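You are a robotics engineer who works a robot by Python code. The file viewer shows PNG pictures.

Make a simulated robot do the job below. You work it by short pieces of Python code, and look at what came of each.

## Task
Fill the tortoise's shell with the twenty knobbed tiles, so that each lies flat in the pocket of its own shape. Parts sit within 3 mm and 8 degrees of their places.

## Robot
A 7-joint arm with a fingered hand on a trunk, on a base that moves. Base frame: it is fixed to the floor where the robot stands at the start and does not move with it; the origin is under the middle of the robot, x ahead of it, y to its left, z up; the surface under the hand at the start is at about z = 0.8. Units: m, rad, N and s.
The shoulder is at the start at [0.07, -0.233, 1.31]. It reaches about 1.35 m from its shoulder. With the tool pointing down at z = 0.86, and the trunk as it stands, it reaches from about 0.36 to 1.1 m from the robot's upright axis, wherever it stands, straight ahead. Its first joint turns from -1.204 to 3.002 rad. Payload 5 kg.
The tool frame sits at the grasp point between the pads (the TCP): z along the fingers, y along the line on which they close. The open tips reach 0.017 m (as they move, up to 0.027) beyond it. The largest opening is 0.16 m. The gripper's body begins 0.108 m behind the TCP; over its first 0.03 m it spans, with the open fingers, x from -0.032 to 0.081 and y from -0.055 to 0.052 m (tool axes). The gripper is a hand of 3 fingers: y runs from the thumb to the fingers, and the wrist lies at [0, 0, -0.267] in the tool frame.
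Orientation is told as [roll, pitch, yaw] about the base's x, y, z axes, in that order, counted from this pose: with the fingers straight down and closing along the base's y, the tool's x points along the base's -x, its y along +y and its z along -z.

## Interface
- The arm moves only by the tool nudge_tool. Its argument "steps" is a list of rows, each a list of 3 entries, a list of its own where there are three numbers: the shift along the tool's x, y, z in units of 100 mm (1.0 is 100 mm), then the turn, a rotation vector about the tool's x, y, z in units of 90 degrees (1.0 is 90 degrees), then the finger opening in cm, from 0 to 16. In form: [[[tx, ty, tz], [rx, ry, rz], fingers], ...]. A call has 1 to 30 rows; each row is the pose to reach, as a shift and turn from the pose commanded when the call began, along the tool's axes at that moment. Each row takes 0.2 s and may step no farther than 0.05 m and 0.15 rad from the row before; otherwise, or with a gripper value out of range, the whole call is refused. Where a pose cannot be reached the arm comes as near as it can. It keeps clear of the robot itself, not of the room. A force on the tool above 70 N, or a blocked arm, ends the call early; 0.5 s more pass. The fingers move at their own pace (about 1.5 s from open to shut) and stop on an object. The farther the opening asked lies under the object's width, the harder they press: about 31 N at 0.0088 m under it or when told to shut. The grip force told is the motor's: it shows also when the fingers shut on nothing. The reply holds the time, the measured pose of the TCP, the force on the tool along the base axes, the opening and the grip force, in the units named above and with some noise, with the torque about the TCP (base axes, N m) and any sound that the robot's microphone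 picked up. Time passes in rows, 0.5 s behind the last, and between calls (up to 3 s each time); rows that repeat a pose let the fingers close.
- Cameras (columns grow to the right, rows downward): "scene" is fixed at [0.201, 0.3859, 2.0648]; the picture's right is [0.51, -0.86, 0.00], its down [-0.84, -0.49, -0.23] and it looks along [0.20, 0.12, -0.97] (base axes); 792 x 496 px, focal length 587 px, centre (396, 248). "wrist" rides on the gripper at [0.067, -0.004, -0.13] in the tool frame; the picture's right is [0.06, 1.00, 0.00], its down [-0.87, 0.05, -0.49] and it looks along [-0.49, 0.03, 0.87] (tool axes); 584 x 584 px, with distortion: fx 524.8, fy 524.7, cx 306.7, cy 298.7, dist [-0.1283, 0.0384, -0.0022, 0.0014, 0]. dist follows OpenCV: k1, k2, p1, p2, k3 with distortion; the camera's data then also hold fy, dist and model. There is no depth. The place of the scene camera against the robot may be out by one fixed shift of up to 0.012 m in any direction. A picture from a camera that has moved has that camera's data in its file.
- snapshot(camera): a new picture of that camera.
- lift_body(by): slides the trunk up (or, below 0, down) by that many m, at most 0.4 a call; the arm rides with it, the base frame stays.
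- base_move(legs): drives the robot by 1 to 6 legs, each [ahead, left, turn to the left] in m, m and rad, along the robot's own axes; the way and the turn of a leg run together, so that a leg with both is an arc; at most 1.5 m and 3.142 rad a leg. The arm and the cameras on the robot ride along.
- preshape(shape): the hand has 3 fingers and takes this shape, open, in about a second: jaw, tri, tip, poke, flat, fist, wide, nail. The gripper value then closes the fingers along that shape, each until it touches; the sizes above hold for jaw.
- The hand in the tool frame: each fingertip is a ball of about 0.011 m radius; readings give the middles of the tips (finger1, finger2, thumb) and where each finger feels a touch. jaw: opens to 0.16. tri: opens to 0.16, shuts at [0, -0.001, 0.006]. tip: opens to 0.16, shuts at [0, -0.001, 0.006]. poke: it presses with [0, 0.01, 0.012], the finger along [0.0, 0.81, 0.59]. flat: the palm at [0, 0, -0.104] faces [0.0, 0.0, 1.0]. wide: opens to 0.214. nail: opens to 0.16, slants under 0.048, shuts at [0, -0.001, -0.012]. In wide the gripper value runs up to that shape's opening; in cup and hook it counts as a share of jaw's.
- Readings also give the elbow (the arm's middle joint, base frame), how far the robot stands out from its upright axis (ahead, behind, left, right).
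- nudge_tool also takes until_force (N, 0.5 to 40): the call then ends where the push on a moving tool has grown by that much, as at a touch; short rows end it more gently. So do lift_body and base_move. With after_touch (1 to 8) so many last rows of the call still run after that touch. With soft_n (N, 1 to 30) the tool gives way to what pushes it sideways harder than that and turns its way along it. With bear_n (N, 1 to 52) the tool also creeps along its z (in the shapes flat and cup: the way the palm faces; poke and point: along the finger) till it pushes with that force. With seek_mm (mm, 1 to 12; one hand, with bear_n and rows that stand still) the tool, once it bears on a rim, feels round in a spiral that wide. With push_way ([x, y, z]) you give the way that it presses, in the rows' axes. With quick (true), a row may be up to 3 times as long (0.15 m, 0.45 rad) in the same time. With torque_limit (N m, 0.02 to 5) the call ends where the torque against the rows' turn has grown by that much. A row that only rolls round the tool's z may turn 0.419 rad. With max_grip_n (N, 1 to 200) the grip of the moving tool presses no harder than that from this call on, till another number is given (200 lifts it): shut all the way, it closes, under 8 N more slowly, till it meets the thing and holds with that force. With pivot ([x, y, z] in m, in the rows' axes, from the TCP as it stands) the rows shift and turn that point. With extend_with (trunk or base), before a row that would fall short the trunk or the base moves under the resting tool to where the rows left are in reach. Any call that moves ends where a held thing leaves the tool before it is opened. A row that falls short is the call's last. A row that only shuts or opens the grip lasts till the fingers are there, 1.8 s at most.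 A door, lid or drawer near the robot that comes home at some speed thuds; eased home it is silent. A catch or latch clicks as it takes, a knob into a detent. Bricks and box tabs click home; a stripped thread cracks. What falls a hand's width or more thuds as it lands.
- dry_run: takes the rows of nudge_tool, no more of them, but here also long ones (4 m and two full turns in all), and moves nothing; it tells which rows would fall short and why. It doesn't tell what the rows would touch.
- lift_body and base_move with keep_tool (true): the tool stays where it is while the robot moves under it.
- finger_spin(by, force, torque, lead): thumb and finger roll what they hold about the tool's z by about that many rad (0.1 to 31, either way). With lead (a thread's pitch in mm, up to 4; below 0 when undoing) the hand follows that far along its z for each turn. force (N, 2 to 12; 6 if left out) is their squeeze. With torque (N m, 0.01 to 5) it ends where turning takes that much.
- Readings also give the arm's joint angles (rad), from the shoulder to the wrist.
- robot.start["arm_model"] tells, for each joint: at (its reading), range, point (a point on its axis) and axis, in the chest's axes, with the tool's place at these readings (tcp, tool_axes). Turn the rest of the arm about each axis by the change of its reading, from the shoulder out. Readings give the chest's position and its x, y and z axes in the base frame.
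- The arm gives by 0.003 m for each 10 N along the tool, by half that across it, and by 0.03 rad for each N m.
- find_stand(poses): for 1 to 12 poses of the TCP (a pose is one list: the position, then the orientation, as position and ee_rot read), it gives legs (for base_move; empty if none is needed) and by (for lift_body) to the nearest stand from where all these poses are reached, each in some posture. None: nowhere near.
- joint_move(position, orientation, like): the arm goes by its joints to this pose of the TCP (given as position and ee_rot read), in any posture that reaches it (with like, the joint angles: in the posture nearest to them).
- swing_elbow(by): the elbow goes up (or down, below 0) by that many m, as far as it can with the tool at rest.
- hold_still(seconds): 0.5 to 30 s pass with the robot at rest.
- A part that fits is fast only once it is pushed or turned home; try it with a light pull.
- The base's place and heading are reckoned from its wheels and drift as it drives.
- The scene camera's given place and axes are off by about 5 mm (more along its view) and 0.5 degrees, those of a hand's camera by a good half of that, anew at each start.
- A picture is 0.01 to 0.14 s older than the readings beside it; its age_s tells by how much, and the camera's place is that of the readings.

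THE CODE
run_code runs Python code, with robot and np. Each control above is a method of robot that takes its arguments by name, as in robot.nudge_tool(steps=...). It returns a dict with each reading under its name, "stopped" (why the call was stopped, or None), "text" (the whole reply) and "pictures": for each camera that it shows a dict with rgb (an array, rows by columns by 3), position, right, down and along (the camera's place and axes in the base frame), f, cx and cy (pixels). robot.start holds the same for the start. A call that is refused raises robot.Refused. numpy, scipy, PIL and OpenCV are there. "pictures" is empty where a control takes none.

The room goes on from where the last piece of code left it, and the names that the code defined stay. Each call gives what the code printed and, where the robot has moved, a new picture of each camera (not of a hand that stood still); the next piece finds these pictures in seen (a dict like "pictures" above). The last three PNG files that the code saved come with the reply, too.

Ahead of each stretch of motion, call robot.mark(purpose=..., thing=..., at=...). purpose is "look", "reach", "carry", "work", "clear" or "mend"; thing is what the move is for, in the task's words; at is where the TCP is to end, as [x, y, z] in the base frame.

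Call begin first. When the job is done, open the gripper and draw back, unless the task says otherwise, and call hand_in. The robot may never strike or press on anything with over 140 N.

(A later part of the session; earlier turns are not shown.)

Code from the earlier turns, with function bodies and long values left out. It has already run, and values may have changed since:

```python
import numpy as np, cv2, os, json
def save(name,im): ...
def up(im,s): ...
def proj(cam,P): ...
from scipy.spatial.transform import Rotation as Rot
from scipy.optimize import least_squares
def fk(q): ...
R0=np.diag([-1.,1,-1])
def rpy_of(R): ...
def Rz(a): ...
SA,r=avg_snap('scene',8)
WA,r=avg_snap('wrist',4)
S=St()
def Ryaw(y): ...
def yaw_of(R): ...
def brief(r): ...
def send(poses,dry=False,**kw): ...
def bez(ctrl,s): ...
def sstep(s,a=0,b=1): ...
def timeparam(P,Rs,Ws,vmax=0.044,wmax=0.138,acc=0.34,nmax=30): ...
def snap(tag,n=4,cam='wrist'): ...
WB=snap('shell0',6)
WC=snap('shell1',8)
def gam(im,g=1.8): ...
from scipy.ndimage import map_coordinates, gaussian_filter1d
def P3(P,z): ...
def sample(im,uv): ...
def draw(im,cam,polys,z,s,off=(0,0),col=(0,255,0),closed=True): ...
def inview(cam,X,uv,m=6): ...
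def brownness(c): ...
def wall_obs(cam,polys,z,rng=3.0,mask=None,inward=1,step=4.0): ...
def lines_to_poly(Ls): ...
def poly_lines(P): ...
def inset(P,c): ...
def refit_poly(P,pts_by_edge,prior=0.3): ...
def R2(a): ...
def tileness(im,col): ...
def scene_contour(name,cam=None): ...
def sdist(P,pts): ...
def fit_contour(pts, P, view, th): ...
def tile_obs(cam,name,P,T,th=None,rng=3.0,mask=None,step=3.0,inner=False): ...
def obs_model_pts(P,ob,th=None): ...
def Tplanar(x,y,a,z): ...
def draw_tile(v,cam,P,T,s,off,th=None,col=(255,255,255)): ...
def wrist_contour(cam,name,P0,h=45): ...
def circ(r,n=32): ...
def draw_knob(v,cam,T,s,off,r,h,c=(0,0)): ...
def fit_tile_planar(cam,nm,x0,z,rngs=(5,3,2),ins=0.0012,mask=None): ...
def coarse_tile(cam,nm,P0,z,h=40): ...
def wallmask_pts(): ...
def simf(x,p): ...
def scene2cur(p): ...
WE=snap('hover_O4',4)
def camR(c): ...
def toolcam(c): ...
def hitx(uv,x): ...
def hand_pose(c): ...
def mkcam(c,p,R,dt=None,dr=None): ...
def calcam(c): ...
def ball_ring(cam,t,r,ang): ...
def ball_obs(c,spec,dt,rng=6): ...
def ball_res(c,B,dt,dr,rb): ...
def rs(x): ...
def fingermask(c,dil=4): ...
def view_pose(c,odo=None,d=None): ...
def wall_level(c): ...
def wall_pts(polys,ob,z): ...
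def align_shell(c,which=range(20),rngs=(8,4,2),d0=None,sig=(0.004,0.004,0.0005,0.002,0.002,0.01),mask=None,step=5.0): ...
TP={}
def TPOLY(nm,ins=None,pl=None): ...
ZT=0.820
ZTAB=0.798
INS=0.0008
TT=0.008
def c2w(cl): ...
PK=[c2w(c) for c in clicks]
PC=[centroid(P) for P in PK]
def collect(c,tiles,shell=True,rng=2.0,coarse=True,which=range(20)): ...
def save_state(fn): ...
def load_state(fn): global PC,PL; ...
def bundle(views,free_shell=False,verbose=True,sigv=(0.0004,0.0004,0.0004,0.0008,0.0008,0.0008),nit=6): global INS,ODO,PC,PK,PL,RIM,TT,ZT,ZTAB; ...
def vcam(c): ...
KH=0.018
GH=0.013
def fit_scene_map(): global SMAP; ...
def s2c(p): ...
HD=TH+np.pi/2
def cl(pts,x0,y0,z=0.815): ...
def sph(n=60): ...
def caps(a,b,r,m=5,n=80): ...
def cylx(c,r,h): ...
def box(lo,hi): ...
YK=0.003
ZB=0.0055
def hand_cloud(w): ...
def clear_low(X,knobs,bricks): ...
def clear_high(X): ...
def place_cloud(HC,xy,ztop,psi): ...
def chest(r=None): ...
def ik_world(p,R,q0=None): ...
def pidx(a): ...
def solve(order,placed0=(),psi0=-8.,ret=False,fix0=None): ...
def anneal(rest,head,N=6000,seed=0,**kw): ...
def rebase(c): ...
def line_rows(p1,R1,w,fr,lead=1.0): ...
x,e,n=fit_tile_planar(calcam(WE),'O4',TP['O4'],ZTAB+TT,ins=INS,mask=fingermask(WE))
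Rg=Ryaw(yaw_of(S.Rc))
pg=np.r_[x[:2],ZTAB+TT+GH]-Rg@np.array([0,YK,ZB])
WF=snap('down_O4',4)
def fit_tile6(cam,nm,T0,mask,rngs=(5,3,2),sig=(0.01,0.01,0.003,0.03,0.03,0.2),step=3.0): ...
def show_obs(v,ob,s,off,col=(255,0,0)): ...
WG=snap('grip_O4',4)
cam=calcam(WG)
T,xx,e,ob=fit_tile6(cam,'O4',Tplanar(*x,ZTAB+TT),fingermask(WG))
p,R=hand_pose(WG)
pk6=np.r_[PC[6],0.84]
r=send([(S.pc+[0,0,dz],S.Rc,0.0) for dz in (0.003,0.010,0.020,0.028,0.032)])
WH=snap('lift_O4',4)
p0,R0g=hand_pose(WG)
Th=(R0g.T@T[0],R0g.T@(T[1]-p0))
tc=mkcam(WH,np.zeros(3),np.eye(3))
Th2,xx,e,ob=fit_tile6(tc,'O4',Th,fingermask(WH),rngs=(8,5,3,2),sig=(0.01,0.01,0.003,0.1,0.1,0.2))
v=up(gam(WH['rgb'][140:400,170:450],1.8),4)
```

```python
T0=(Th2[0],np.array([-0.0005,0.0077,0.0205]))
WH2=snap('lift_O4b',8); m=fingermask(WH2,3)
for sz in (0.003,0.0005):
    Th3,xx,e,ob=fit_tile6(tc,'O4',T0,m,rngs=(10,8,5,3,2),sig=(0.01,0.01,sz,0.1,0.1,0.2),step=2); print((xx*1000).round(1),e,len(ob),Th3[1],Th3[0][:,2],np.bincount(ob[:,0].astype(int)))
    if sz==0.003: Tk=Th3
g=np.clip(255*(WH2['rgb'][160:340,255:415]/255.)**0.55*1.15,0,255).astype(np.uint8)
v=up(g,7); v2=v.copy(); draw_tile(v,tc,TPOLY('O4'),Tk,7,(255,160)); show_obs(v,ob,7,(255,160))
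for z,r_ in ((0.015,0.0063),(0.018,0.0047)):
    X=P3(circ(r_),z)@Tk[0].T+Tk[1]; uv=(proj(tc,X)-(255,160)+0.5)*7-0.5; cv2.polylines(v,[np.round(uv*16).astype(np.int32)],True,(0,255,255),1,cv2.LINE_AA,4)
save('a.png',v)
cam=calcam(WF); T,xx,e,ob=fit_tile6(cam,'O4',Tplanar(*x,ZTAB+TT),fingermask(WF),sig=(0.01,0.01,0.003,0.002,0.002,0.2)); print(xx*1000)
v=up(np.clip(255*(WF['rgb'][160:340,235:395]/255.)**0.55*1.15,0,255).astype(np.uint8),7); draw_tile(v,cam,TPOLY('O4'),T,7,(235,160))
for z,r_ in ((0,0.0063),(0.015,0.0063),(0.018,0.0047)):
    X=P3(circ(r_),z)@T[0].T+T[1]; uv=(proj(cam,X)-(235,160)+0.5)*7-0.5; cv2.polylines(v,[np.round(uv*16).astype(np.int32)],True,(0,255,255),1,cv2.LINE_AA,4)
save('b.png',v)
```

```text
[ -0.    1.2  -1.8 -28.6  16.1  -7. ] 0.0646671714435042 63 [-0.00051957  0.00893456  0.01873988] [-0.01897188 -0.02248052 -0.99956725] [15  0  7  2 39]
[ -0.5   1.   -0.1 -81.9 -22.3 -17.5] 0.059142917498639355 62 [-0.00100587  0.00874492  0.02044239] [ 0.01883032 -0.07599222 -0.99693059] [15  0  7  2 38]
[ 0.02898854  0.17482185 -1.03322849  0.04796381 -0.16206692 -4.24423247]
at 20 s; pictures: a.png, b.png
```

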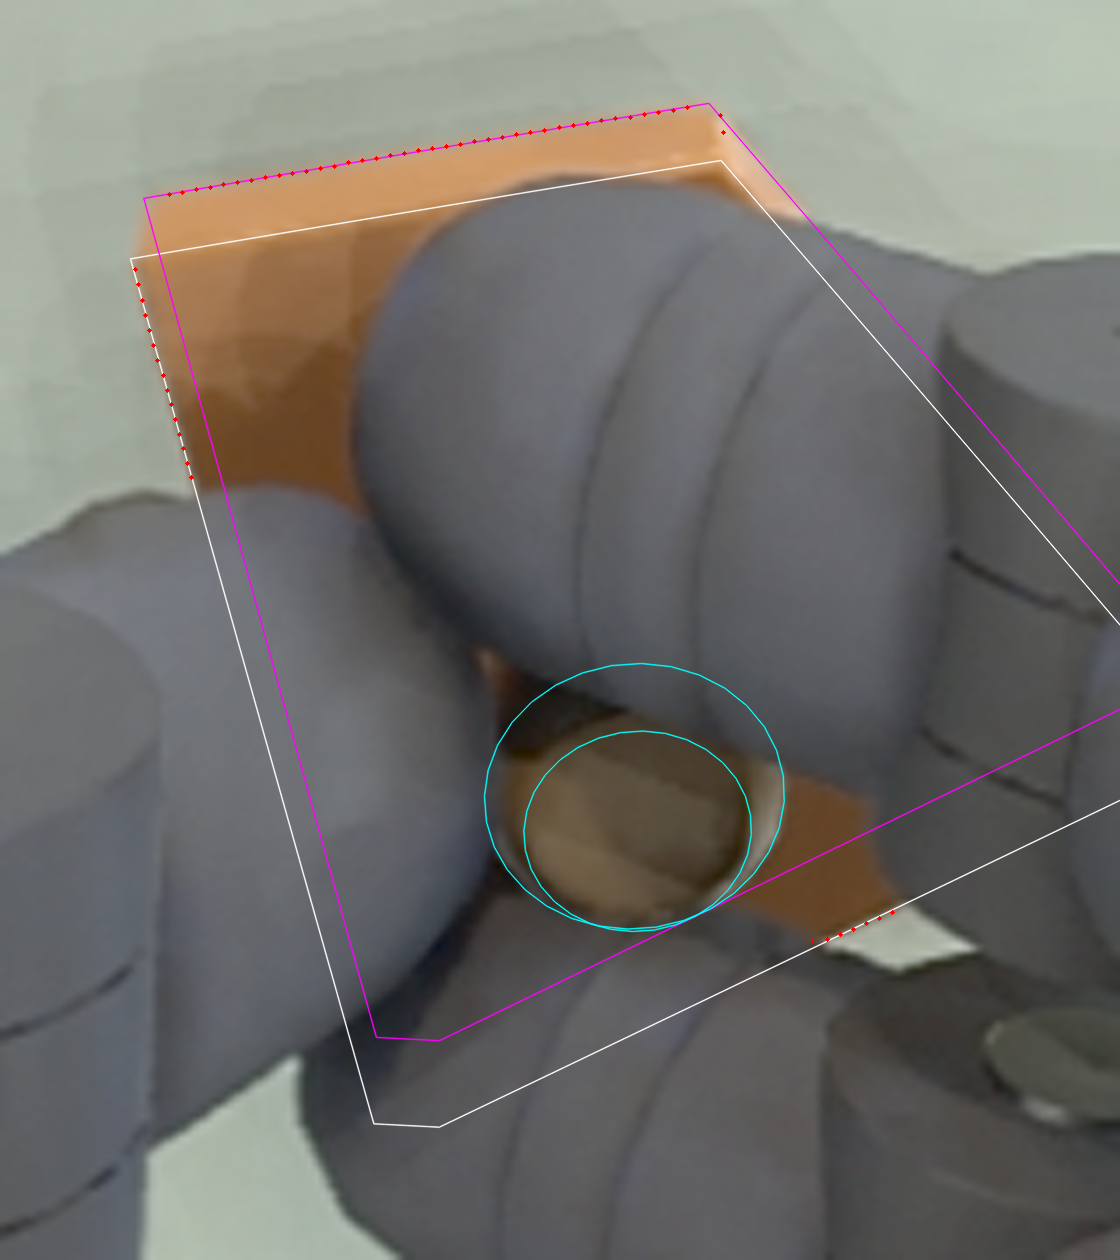

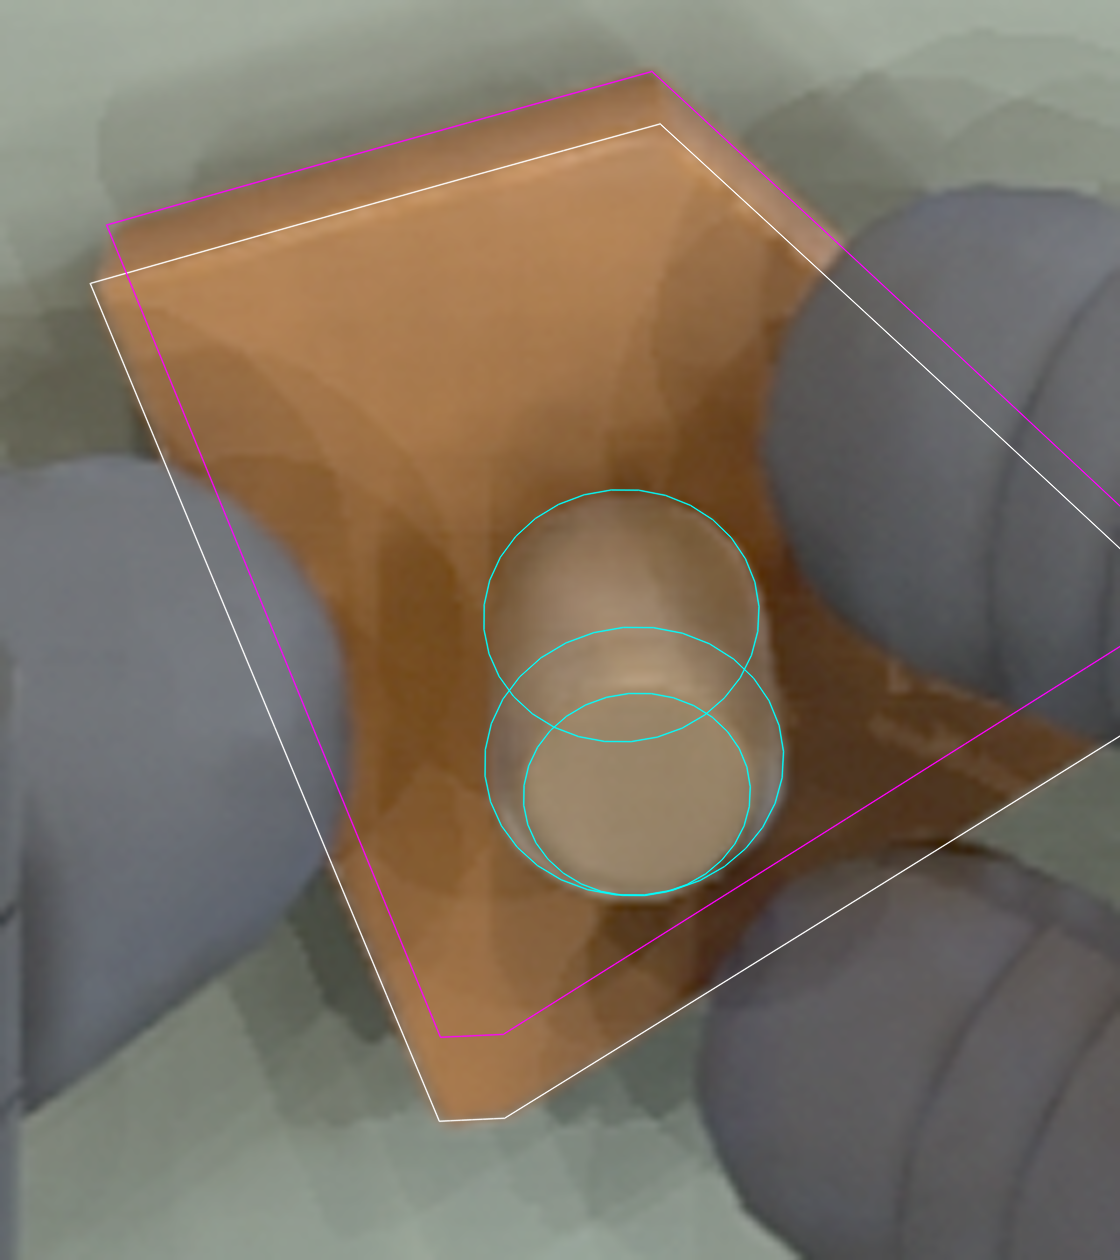

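```python
def depth_scan(cam,A,B,n,zs,sign=None):
    """mean colour along the edge line when put at each height"""
    t=np.linspace(0.3,0.7,15)[:,None]; X=A*(1-t)+B*t
    return np.array([sample(cam['rgb'].astype(np.float32),proj(cam,X+[0,0,z])).mean(0) for z in zs])
cam=vcam(WC); zs=np.arange(0.003,-0.012,-0.0001); ds_=[]
for k,P in enumerate(PK):
    for e in range(len(P)):
        a,b=P[e],P[(e+1)%len(P)]; d=(b-a)/np.linalg.norm(b-a); n=np.array([-d[1],d[0],0]); mid=np.r_[(a+b)/2,ZT]; vv=cam['position']-mid
        if np.linalg.norm(b-a)<0.025 or vv@n/vv[2]<0.45: continue
        L=depth_scan(cam,np.r_[a,ZT],np.r_[b,ZT],n,zs).mean(1); g=gaussian_filter1d(L,3,order=1); ds_.append((zs[g[:60].argmin()],zs[50+g[50:].argmax()]))
ds_=np.array(ds_)*1000; print('pocket top/bottom mm',np.median(ds_,0),ds_.std(0),len(ds_))
for c,nm in [(WE,'G2'),(WE,'O3'),(WC,'O3'),(WE,'O4'),(WA,'T2'),(WA,'O1')]:
    cam=vcam(c); P=TPOLY(nm); T=Tplanar(*TP[nm],ZTAB)
    for e in range(len(P)):
        a,b=P[e],P[(e+1)%len(P)]; d=(b-a)/np.linalg.norm(b-a); n=T[0]@np.array([d[1],-d[0],0]); A=T[0]@np.r_[a,0]+T[1]; B=T[0]@np.r_[b,0]+T[1]; vv=cam['position']-A
        if np.linalg.norm(b-a)<0.015 or vv@n/vv[2]<0.3: continue
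        zs=np.arange(-0.003,0.013,0.0001); C_=depth_scan(cam,A,B,n,zs); g=np.linalg.norm(gaussian_filter1d(C_,3,axis=0,order=1),axis=1)
        print(c['tag'],nm,e,'tan %.2f'%(vv@n/vv[2]),'bottom %.1f top %.1f'%(zs[g[:60].argmax()]*1000,zs[80+g[80:].argmax()]*1000),g[80:].max().round(2))
```

```text
pocket top/bottom mm [ 5.20417043e-15 -5.80000000e+00] [0.0807678  0.09164299] 16
hover_O4 G2 4 tan 0.70 bottom 0.1 top 8.2 2.05
hover_O4 O3 1 tan 1.00 bottom -0.1 top 8.4 3.82
hover_O4 O3 5 tan 0.36 bottom 0.1 top 8.8 1.35
shell1 O3 1 tan 1.21 bottom -0.1 top 8.3 3.85
shell1 O3 2 tan 0.63 bottom -0.1 top 8.4 2.43
start T2 2 tan 0.48 bottom -0.0 top 8.1 1.77
start O1 1 tan 0.35 bottom -1.2 top 8.6 1.39
start O1 2 tan 0.73 bottom -0.0 top 7.7 2.29
at 20 s; pictures: none, as the robot has not moved
```

```python
PD=0.0059
def hand_for(T,Th):
    R=T[0]@Th[0].T; return T[1]-R@Th[1],R
def wrap(a): return (a+np.pi)%(2*np.pi)-np.pi
S.psi=wrap(yaw_of(S.Rc)-HD)
def arc_path(p1,R1,psi1,w,up0,up1,zc=None,turn=(0.08,0.92),wfun=None,vmax=0.044):
    """rise up0 straight, go over, come down up1; psi1 tells which way round to turn"""
    p0=S.pc; s=np.linspace(0,1,300); zc=max(p0[2]+up0,p1[2]+up1) if zc is None else zc
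    D=np.linalg.norm((p1-p0)[:2]); e0=rpy_of(S.Rc); e1=rpy_of(R1)
    y0=HD+S.psi+wrap(e0[2]-HD-S.psi); y1=HD+psi1+wrap(e1[2]-HD-psi1); e0[2]=y0; e1[2]=y1
    # arc-length like parameter: straight rise, round corner, level run, round corner, descent
    a=zc-p0[2]; b=zc-p1[2]; ra=min(0.06,D*0.4); rb=min(0.08,D*0.5); h=np.r_[(p1-p0)[:2]/max(D,1e-9),0]; Z=np.array([0,0,1.])
    A=bez([p0,p0+Z*a*0.75,p0+Z*a,p0+Z*a+h*ra],np.linspace(0,1,100)); B=bez([p1+Z*b-h*rb,p1+Z*b-h*rb*0.25,p1+Z*b*0.8,p1],np.linspace(0,1,100))
    P=np.concatenate([A,np.linspace(A[-1],B[0],102)[1:-1],B]); f=np.clip((P-p0)@h/max(D,1e-9),0,1)
    L=np.r_[0,np.cumsum(np.linalg.norm(np.diff(P,axis=0),axis=1))]; l0=min(up0*0.7,0.4*L[-1]); f=np.clip((L-l0)/(L[-1]-l0),0,1); f=np.clip((f-turn[0])/(turn[1]-turn[0]),0,1)
    f=0.6*f+0.4*sstep(f)
    Rs=Rot.from_euler('xyz',e0+(e1-e0)*f[:,None]).as_matrix()@R0; W=np.full(len(P),w) if wfun is None else wfun(f)
    return timeparam(P,Rs,W,vmax=vmax),y1-HD
def pocket_T(k,h): return (np.eye(3),np.r_[PC[k],ZT+TT+h])   # h: tile bottom over the rim
tc=mkcam(WH2,np.zeros(3),np.eye(3))
Th,xx,e,ob=fit_tile6(tc,'O4',(Rz(0)@np.diag([1,1,1.])@T0[0],np.array([-0.0005,0.0088,0.0187])),m,rngs=(4,3,2),sig=(0.01,0.01,0.002,0.03,0.03,0.2),step=2); print(Th[1],Th[0][:,2],e)
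rebase(WH2); p1,R1=hand_for(pocket_T(6,0.010),Th); print(p1,rpy_of(R1))
ps,psi=arc_path(p1,R1,np.radians(10),0.0,0.012,0.012); print(len(ps),np.degrees(psi),np.round([p for p,R,w in ps],3))
robot.mark(purpose='carry',thing='orange knobbed tile',at=[float(a) for a in hand_for(pocket_T(6,-PD),Th)[0]])
r=send(ps); S.psi=psi; brief(r); print(r['fingertips'],r.get('touch'))
WI=snap('over_6',6); WI['wl']=wall_level(WI); print(WI['wl'],hand_pose(WI)[0]-p1,rpy_of(hand_pose(WI)[1])-rpy_of(R1))
d,ob,e=align_shell(WI,rngs=(8,4,2),sig=(0.004,0.004,0.001,0.002,0.002,0.01)); print((d*1000).round(2),len(ob),e); WI['d']=d
v=up(gam(WI['rgb'],2),2); draw(v,vcam(WI),PK,ZT,2); show_obs(v,ob,2,(0,0)); save('a.png',v)
```

```text
[-0.00038225  0.00889213  0.01831728] [-0.00767716  0.00283461 -0.99996651] 0.06561583029750466
[0.71940941 0.51420965 0.85475683] [ 0.0028347  -0.00767723  1.32749024]
7 12.783501403055546 [[0.55  0.451 0.868]
 [0.577 0.461 0.87 ]
 [0.618 0.476 0.87 ]
 [0.659 0.492 0.87 ]
 [0.692 0.504 0.869]
 [0.713 0.512 0.864]
 [0.719 0.514 0.855]]
t 21.6 pos [0.7197 0.5143 0.8551] (u 0.4115 v 0.7830) rot [0.002, -0.006, 1.331] F [0.2, 0.6, -0.5] w 0.0001 gf 6.4 stop None
   q [1.855, 0.979, -2.19, 1.761, -1.162, 0.077, 0.501] elbow u,v,z [0.62 0.44 1.38] chest z 1.3102 cmd-meas mm [-0.3 -0.1 -0.3]
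[[0.0149, 0.006, 0.0047], [-0.015, 0.006, 0.0049], [0.0003, -0.0081, 0.0032]] [[0.0076, 0.0072, 0.0023], [-0.0075, 0.0071, 0.0027], None]
41.5 [ 0.00015492 -0.00029906 -0.00060383] [-0.00082212  0.00108225  0.00219572]
[-1.11 -0.35  1.02  1.89 -1.    1.75] 443 0.1402337251104328
at 22 s; pictures: scene, wrist, a.png
```

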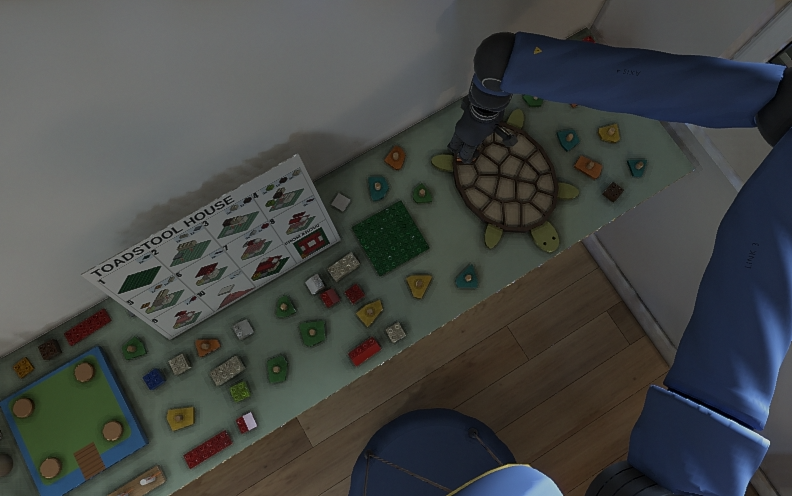

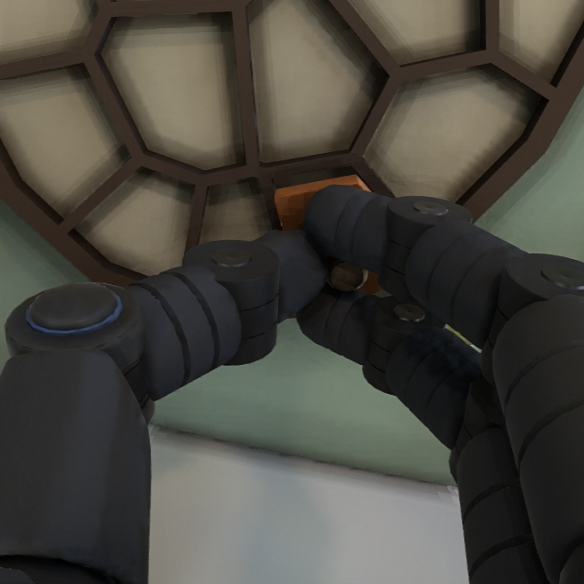

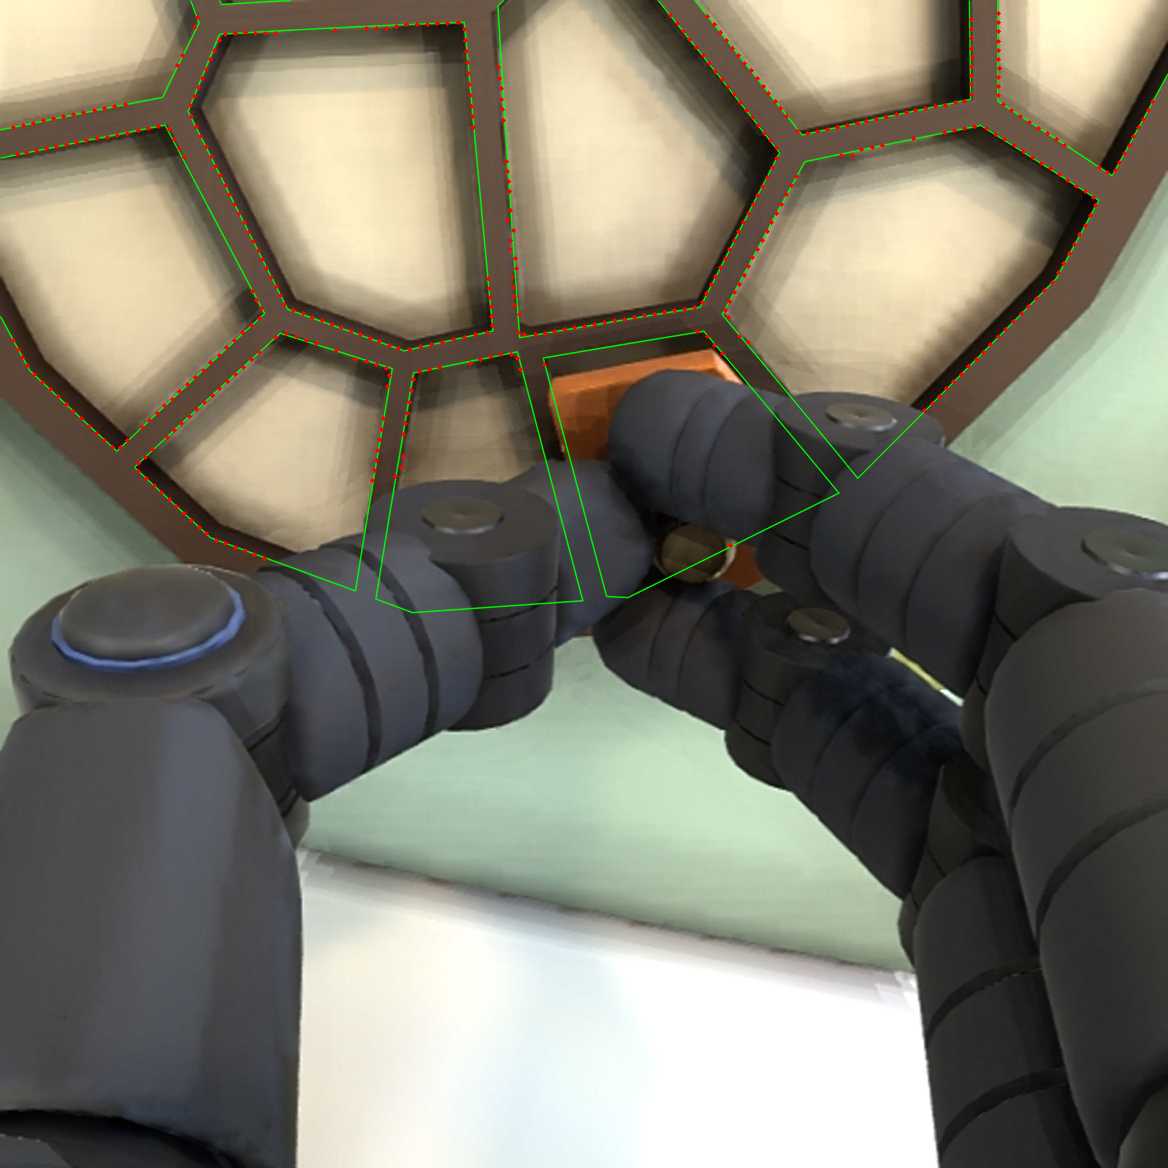

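```python
collect(WI,[]); collect(WF,['O4','G2'],coarse=False)
WF['wl']=WE['wl']
bundle([WA,WB,WC,WE,WF,WI],free_shell=True); save_state('s2.pkl')
tc=mkcam(WI,np.zeros(3),np.eye(3)); m=fingermask(WI,3)
Th_b,xx,e,ob=fit_tile6(mkcam(WH2,np.zeros(3),np.eye(3)),'O4',Th,fingermask(WH2,3),rngs=(4,3,2),sig=(0.01,0.01,0.002,0.03,0.03,0.2),step=2); print(Th_b[1],Th_b[0][:,2],e,np.bincount(ob[:,0].astype(int)))
Th_c,xx,e,ob=fit_tile6(tc,'O4',Th_b,m,rngs=(4,3,2),sig=(0.001,0.001,0.0005,0.01,0.01,0.03),step=2); print(Th_c[1],Th_c[0][:,2],xx*1000,e,np.bincount(ob[:,0].astype(int)))
g=np.clip(255*(WI['rgb'][150:330,255:415]/255.)**0.55*1.15,0,255).astype(np.uint8)
v=up(g,7); draw_tile(v,tc,TPOLY('O4'),Th_b,7,(255,150)); show_obs(v,ob,7,(255,150)); draw(v,vcam(WI),PK,ZT,7,(255,150)); save('a.png',v)
```

```text
down_O4 O4 [ 0.5391  0.448  -0.271 ] 0.31 80 [ 0.5391  0.4479 -0.268 ]
down_O4 G2 [0.58   0.5545 0.4223] 0.19 82 [0.5799 0.5551 0.4222]
dt [ 0.74 -3.82 -4.04] +- [0.25 0.2  0.34]
dr [-5.84 -0.58 -1.13] +- [0.88 0.86 1.38]
ZT ZTAB INS TT [8.1722e+02 7.9790e+02 8.0000e-01 8.1800e+00] +- [0.5  0.6  0.06 0.18]
odo [-9.76 20.15 29.52] +- [0.45 0.45 0.93]
shell aff [ 0.7   0.2   3.01  1.24 -1.56  3.    0.36  0.63] +- [0.3  0.35 1.77 1.64 1.68 1.75 2.33 1.98]
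start [ 0.24  0.69  0.36  0.76  0.01 -0.58]
shell0 [-0.24 -0.69  0.09  0.2  -0.69  0.13]
shell1 [ 0.57 -0.11 -0.36 -0.15  0.78 -0.56]
hover_O4 [-0.08  0.23 -0.86  0.02  0.3  -1.17]
down_O4 [-0.22 -0.07  0.41  0.06 -0.31  0.52]
over_6 [-0.27 -0.05  0.37  0.05 -0.14  1.01]
2 [0.25, 0.34, 0.15, 0.13, 0.16, 0.08, 0.16, 0.1, 0.16, 0.15, 0.19, 0.23, 0.19, 0.1, 0.2, 0.16, 0.18, 0.16, 0.4, 0.43]
[-0.00067607  0.00887308  0.01880107] [-0.00851267  0.00288197 -0.99995961] 0.07730845341348688 [15  0  7  2 39]
[6.79446073e-05 9.44328105e-03 1.87059632e-02] [-0.00739402  0.00253905 -0.99996944] [  0.74401705   0.57020161  -0.09510948  -0.5110767   -1.06133846
 -21.14340073] 0.15501408208297202 [ 5  0  5  0 37]
at 22 s; pictures: a.png
```

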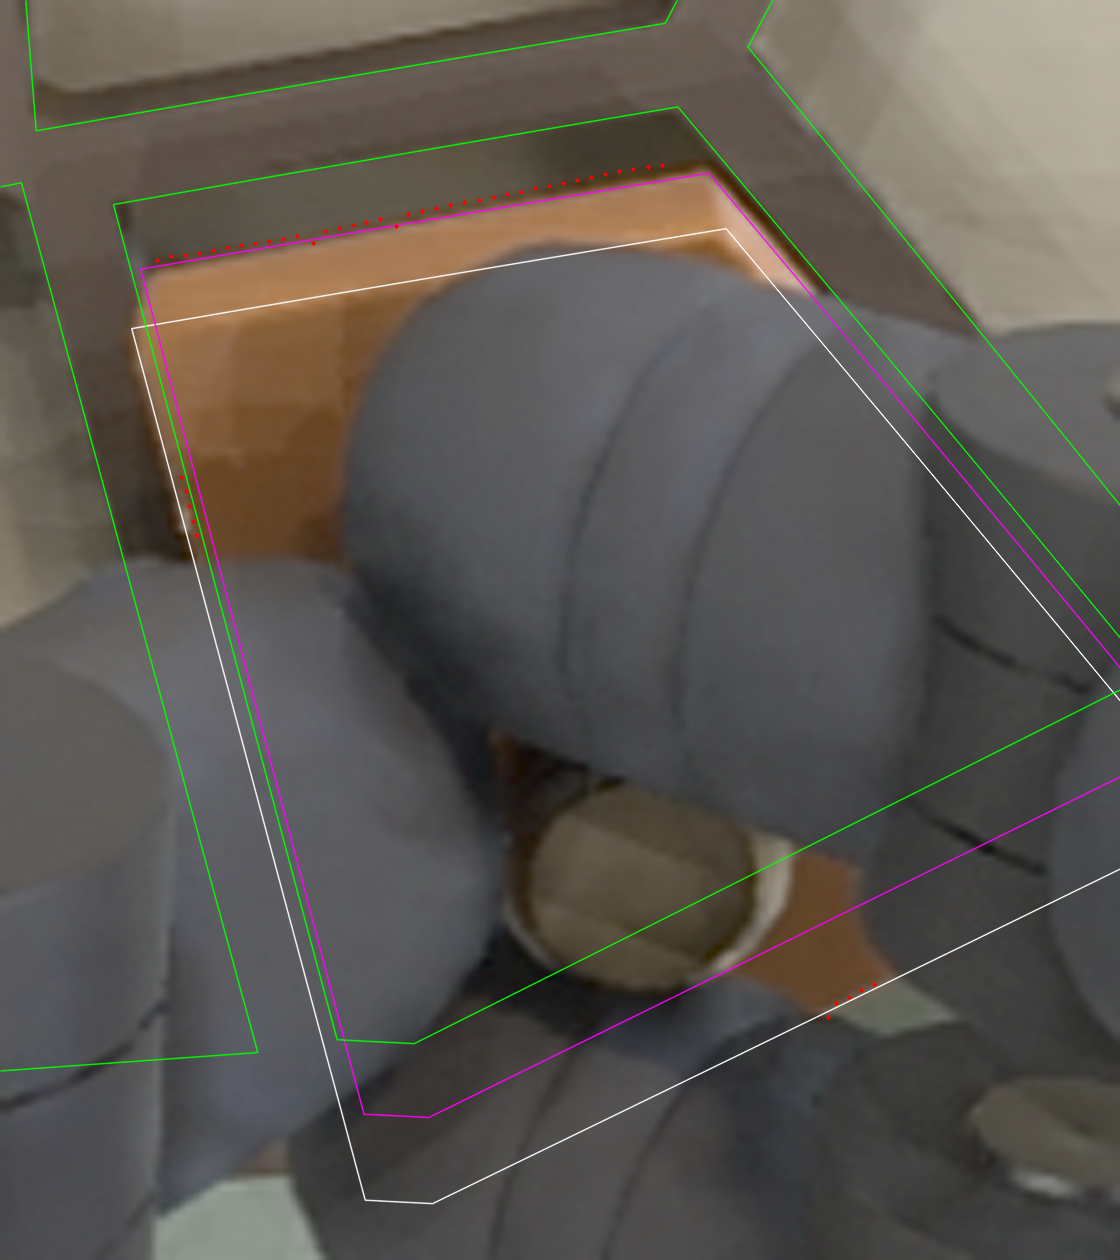

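```python
def to_cmd(c,p,R):
    """a hand pose in the shell's frame -> commanded pose, by the view's correction"""
    pv,Rv=view_pose(c,d=c['d']); ph,Rh=hand_pose(c); Q=Rh@Rv.T
    return ph+Q@(p-pv),Q@R
Th=Th_b; rebase(WI)
p1,R1=to_cmd(WI,*hand_for(pocket_T(6,-PD),Th)); print((p1-S.pc)*1000,rpy_of(R1)-rpy_of(S.Rc))
r=send(line_rows(p1,R1,0.0,[0.15,0.35,0.52,0.66,0.79,0.9,1.0],3.5),until_force=4); brief(r); print(r['text'])
WJ=snap('in_6',6); WJ['wl']=wall_level(WJ)
d,ob,e=align_shell(WJ,rngs=(4,2),d0=WI['d'],sig=(0.004,0.004,0.001,0.002,0.002,0.01)); print((d*1000).round(2),len(ob),e); WJ['d']=d
pv,Rv=view_pose(WJ,d=d); print('tile vs pocket mm',((pv+Rv@Th[1]-pocket_T(6,-PD)[1])*1000).round(2),np.degrees(Rot.from_matrix(Rv@Th[0]).as_rotvec()).round(2))
def lg(im): return np.clip(255*(im/255.)**0.55*1.15,0,255).astype(np.uint8)
tc=mkcam(WJ,np.zeros(3),np.eye(3))
v=up(lg(WJ['rgb'][150:330,255:415]),7); draw_tile(v,tc,TPOLY('O4'),Th,7,(255,150)); draw(v,vcam(WJ),PK,ZT,7,(255,150)); save('a.png',v)
```

```text
[  0.92667415   0.54800446 -16.24753449] [ 0.00099492 -0.00183722  0.00237613]
t 23.5 pos [0.7204 0.5145 0.84  ] (u 0.4121 v 0.7835) rot [-0.001, -0.009, 1.333] F [1.8, 1.1, 2.9] w 0.0001 gf 7.8 stop None
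   q [1.831, 0.977, -2.192, 1.754, -1.143, 0.059, 0.496] elbow u,v,z [0.62 0.45 1.37] chest z 1.3102 cmd-meas mm [ 0.1 -0.  -2.1]
clock: 23.5
position: [0.7204, 0.5145, 0.84]
ee_rot: [-0.001, -0.009, 1.333]
wrist_force: [1.8, 1.1, 2.9]
moment: [0.01, -0.01, -0.02]
width: 0.0001
grasp_force: 7.8
shape: tri
fingertips: [[0.0149, 0.006, 0.0047], [-0.015, 0.006, 0.0049], [0.0003, -0.0081, 0.0032]]
touch: [[0.01, 0.0057, 0.0066], [-0.0068, 0.0079, 0.0025], [0.0016, -0.0034, 0.0087]]
joint angles: [1.831, 0.977, -2.192, 1.754, -1.143, 0.059, 0.496]
elbow: [0.7565, 0.1202, 1.3731]
joints allow a turn about the tool's z of: [2.618, -3.491]
trunk travel left (down, up): [-0.701, 0.239]
robot x, y, heading: [-0.035, 0.082, 1.082]
stands out: [0.796, 0.28, 0.28, 0.787]
chest position: [-0.0265, 0.0853, 1.3102]
chest axes: [[0.4695, 0.8829, -0.0041], [-0.8829, 0.4695, 0.0051], [0.0065, 0.0012, 1.0]]
[-0.69 -1.11 -1.1   0.42 -0.82 -0.7 ] 415 0.06589064144853483
tile vs pocket mm [ 0.72 -0.78  0.67] [ 0.06 -0.31 -0.09]
at 23 s; pictures: scene, wrist, a.png
```

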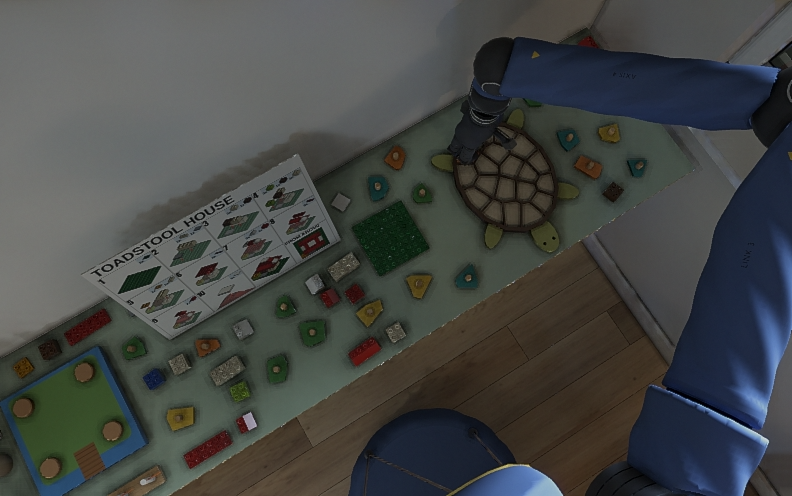

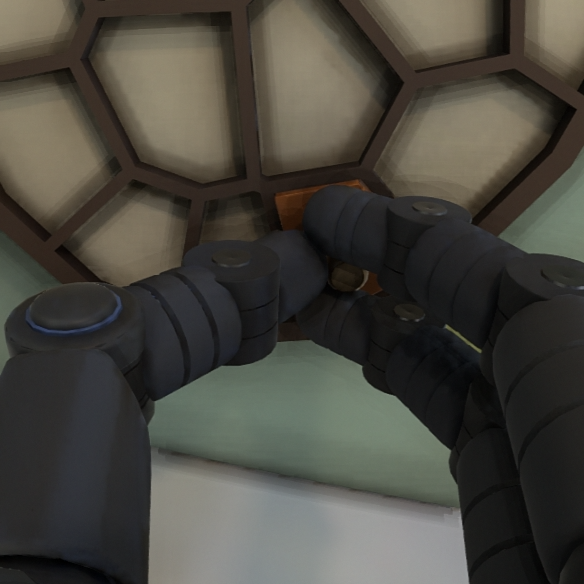

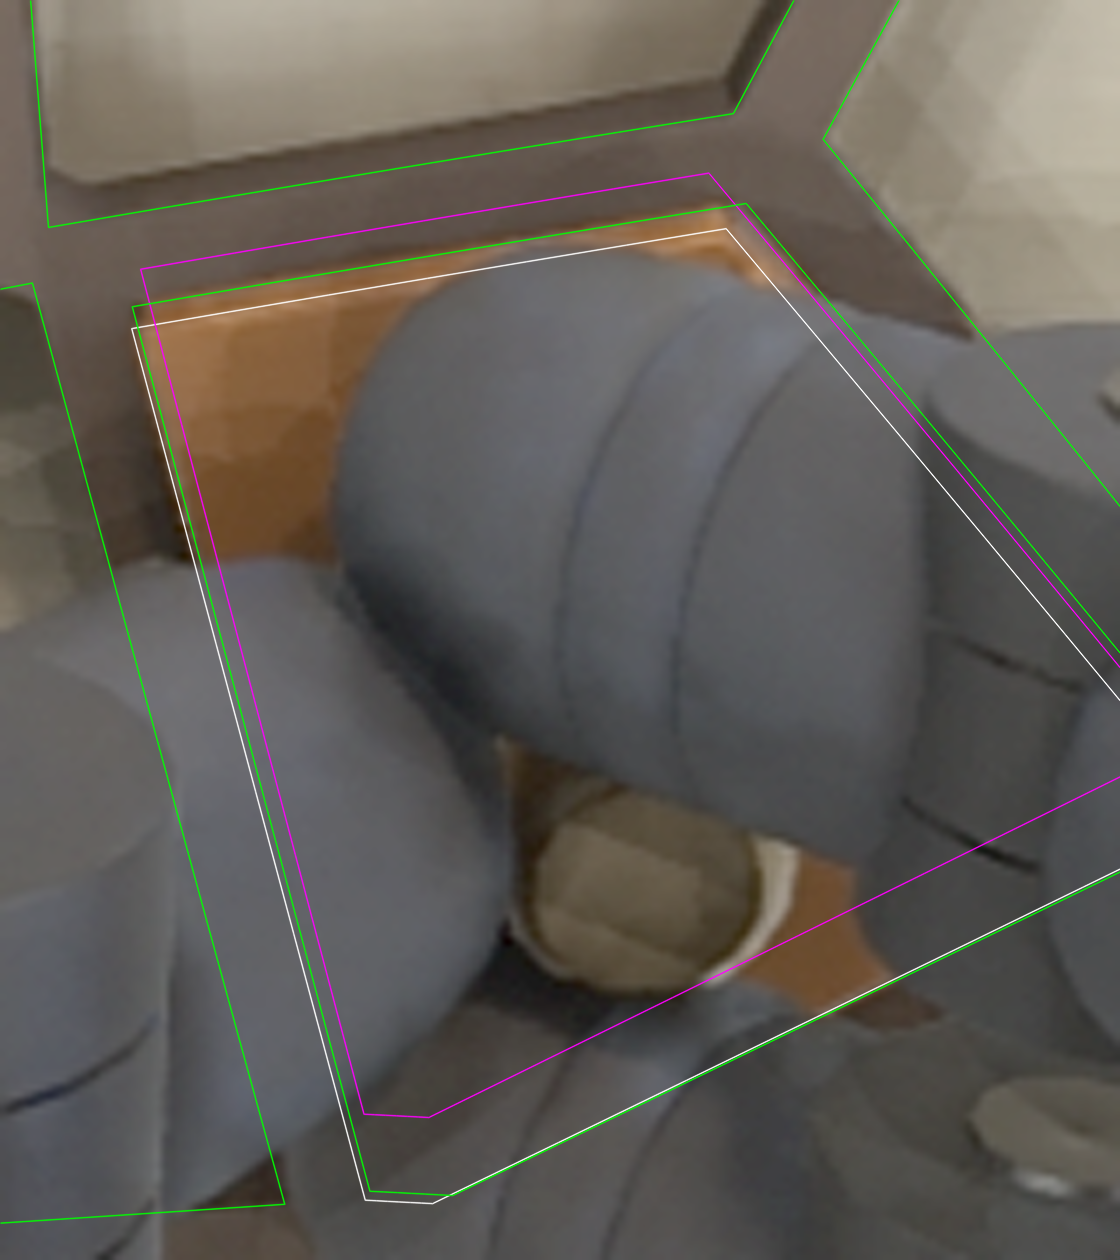

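```python
for i in range(3):
    q=robot.snapshot(camera='wrist'); c=q['pictures']['wrist']; print(c['position'],c['along'],c['age_s'])
print(hand_pose(WJ)[0],S.r['position'])
robot.mark(purpose='clear',thing='orange knobbed tile',at=[float(a) for a in S.pc+[0,0,0.04]])
r=send([(S.pc,S.Rc,1.5)]); brief(r); print(r['text'])
WK=snap('open_6',4); WK['wl']=wall_level(WK)
d,ob,e=align_shell(WK,rngs=(4,2),d0=WI['d'],sig=(0.004,0.004,0.001,0.002,0.002,0.01)); print((d*1000).round(2),len(ob),e); WK['d']=d
v=up(lg(WK['rgb'][150:330,245:425]),6); draw_tile(v,vcam(WK),TPOLY('O4'),pocket_T(6,-PD),6,(245,150)); draw(v,vcam(WK),PK,ZT,6,(245,150)); 
def draw_knob2(v,cam,T,s,off):
    X=P3(circ(0.0047),KH)@T[0].T+T[1]; uv=(proj(cam,X)-off+0.5)*s-0.5; cv2.polylines(v,[np.round(uv*16).astype(np.int32)],True,(0,255,255),1,cv2.LINE_AA,4)
draw_knob2(v,vcam(WK),pocket_T(6,-PD),6,(245,150)); save('a.png',v)
```

```text
[0.7091 0.4474 0.9694] [ 0.0896  0.4921 -0.8659] 0.014
[0.7091 0.4474 0.9694] [ 0.0896  0.4921 -0.8659] 0.014
[0.7091 0.4474 0.9694] [ 0.0896  0.4921 -0.8659] 0.014
[0.72153375 0.51469771 0.84008867] [0.7204, 0.5145, 0.84]
t 24.8 pos [0.7211 0.5146 0.8409] (u 0.4127 v 0.7839) rot [0.001, -0.009, 1.333] F [0.3, -1.6, 5.5] w 0.0188 gf 0.1 stop None
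   q [1.831, 0.976, -2.19, 1.751, -1.143, 0.063, 0.494] elbow u,v,z [0.62 0.45 1.38] chest z 1.3102 cmd-meas mm [-0.6 -0.1 -3. ]
clock: 24.8
position: [0.7211, 0.5146, 0.8409]
ee_rot: [0.001, -0.009, 1.333]
wrist_force: [0.3, -1.6, 5.5]
mean force: [1.33, 0.41, 3.93]
moment: [-0.02, 0.07, 0.02]
width: 0.0188
grasp_force: 0.1
shape: tri
fingertips: [[0.0155, 0.0207, 0.0059], [-0.0153, 0.0211, 0.0064], [0.0003, -0.0187, 0.0045]]
touch: [[0.0143, 0.0178, 0.0178], [-0.0111, 0.0191, 0.0176], -]
joint angles: [1.831, 0.976, -2.19, 1.751, -1.143, 0.063, 0.494]
elbow: [0.7562, 0.1216, 1.3762]
joints allow a turn about the tool's z of: [2.618, -3.491]
trunk travel left (down, up): [-0.701, 0.239]
robot x, y, heading: [-0.035, 0.082, 1.082]
stands out: [0.797, 0.28, 0.28, 0.787]
chest position: [-0.0266, 0.0849, 1.3102]
chest axes: [[0.4696, 0.8829, -0.0038], [-0.8829, 0.4696, 0.0052], [0.0064, 0.001, 1.0]]
[ 0.54 -0.18 -1.53  0.58 -0.69  0.51] 424 0.06556565419023408
at 25 s; pictures: scene, wrist, a.png
```

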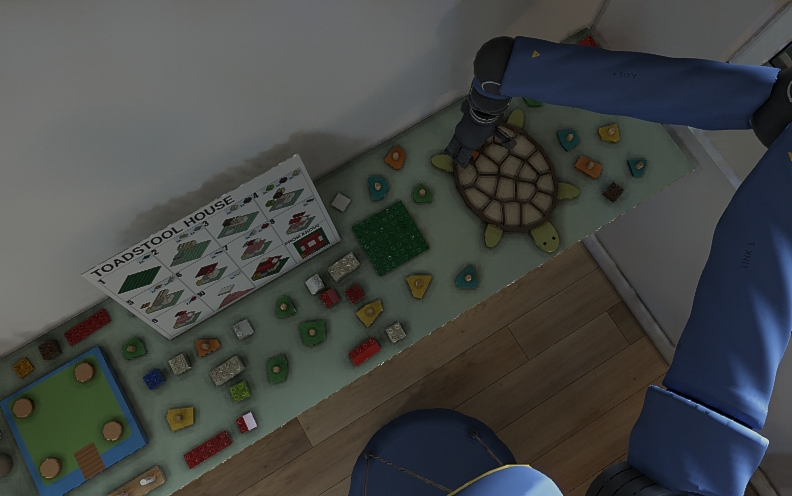

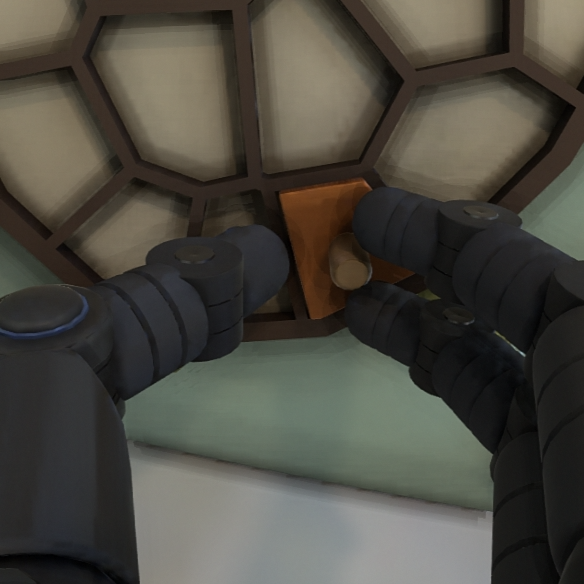

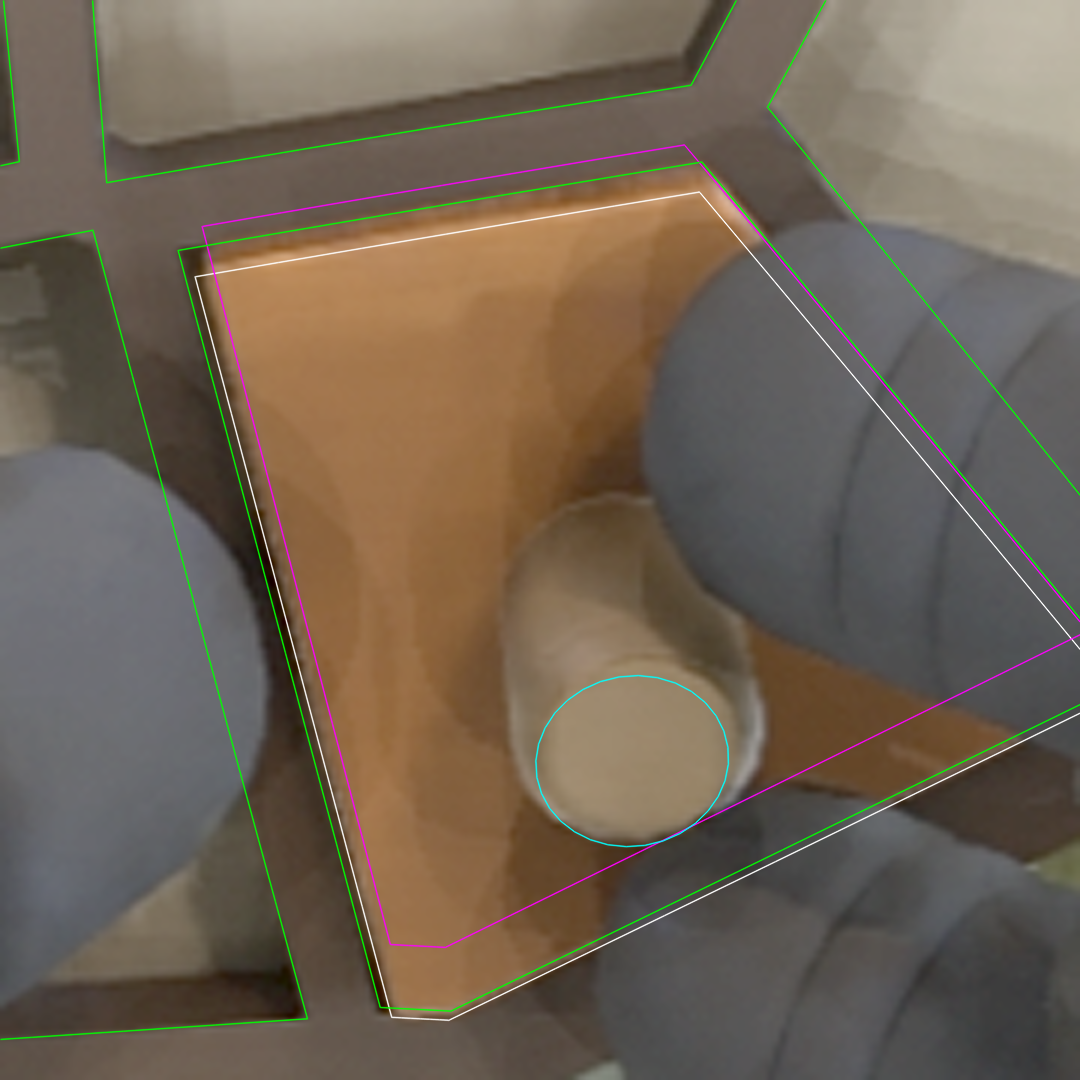

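```python
def shift_between(a,b,box):
    x0,y0,x1,y1=box; A=a[y0:y1,x0:x1].astype(np.float32).mean(-1); B=b[y0:y1,x0:x1].astype(np.float32).mean(-1)
    A=A-cv2.GaussianBlur(A,(0,0),5); B=B-cv2.GaussianBlur(B,(0,0),5); M=np.eye(2,3,dtype=np.float32)
    cc_,M=cv2.findTransformECC(A,B,M,cv2.MOTION_TRANSLATION,(3,100,1e-6),None,3); return M[:,2].round(3),round(cc_,3)
SN=snap('scene3',6,'scene')
print('shell',shift_between(SA['rgb'],SN['rgb'],(478,175,582,256)),'ref',shift_between(SA['rgb'],SN['rgb'],(350,195,435,280)))
print('wrist shell',shift_between(WJ['rgb'],WK['rgb'],(60,5,560,170)),'edge',shift_between(WJ['rgb'],WK['rgb'],(180,420,430,540)))
for c in (WI,WJ,WK): p,R=hand_pose(c); print(c['tag'],p.round(4),rpy_of(R).round(4),c['r']['position'],c['r']['ee_rot'],view_pose(c,d=c['d'])[0].round(4))
# hand pose from joint readings
for c in (WE,WF,WG,WH,WI,WJ,WK):
    cp,A=chest(c['r']); p,R,_,_=fk(np.array(c['r']['joint angles'])); print(c['tag'],((cp+A@p-hand_pose(c)[0])*1000).round(1),((np.array(c['r']['position'])-hand_pose(c)[0])*1000).round(1))
```

```text
shell (array([-0.078, -0.089], dtype=float32), 0.983) ref (array([-0.116, -0.003], dtype=float32), 0.971)
wrist shell (array([ 0.451, -1.717], dtype=float32), 0.909) edge (array([ 8.496, -0.203], dtype=float32), 0.958)
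over_6 [0.7196 0.5139 0.8542] [ 0.002  -0.0066  1.3297] [0.7197, 0.5143, 0.8551] [0.002, -0.006, 1.331] [0.7193 0.5139 0.8545]
in_6 [0.7215 0.5147 0.8401] [-0.0014 -0.0103  1.3323] [0.7204, 0.5145, 0.84] [-0.001, -0.009, 1.333] [0.7208 0.5136 0.839 ]
open_6 [0.7206 0.5141 0.8415] [ 6.0000e-04 -8.9000e-03  1.3313e+00] [0.7211, 0.5146, 0.8409] [0.001, -0.009, 1.333] [0.7211 0.5139 0.84  ]
hover_O4 [-3.6 -2.5  4.3] [-0.6  0.3 -1.2]
down_O4 [-0.9 -3.7  3.7] [-0.1  0.4  0.8]
grip_O4 [-1.2 -4.7  3.1] [ 0.1 -0.2  0.2]
lift_O4 [-2.1 -4.1  2.7] [-0.6 -1.  -1.2]
over_6 [-3.4 -3.8  6.4] [0.1 0.4 0.9]
in_6 [-4.3 -5.5  4.5] [-1.1 -0.2 -0.1]
open_6 [-3.3 -3.6  4.3] [ 0.5  0.5 -0.6]
at 25 s; pictures: none, as the robot has not moved
```

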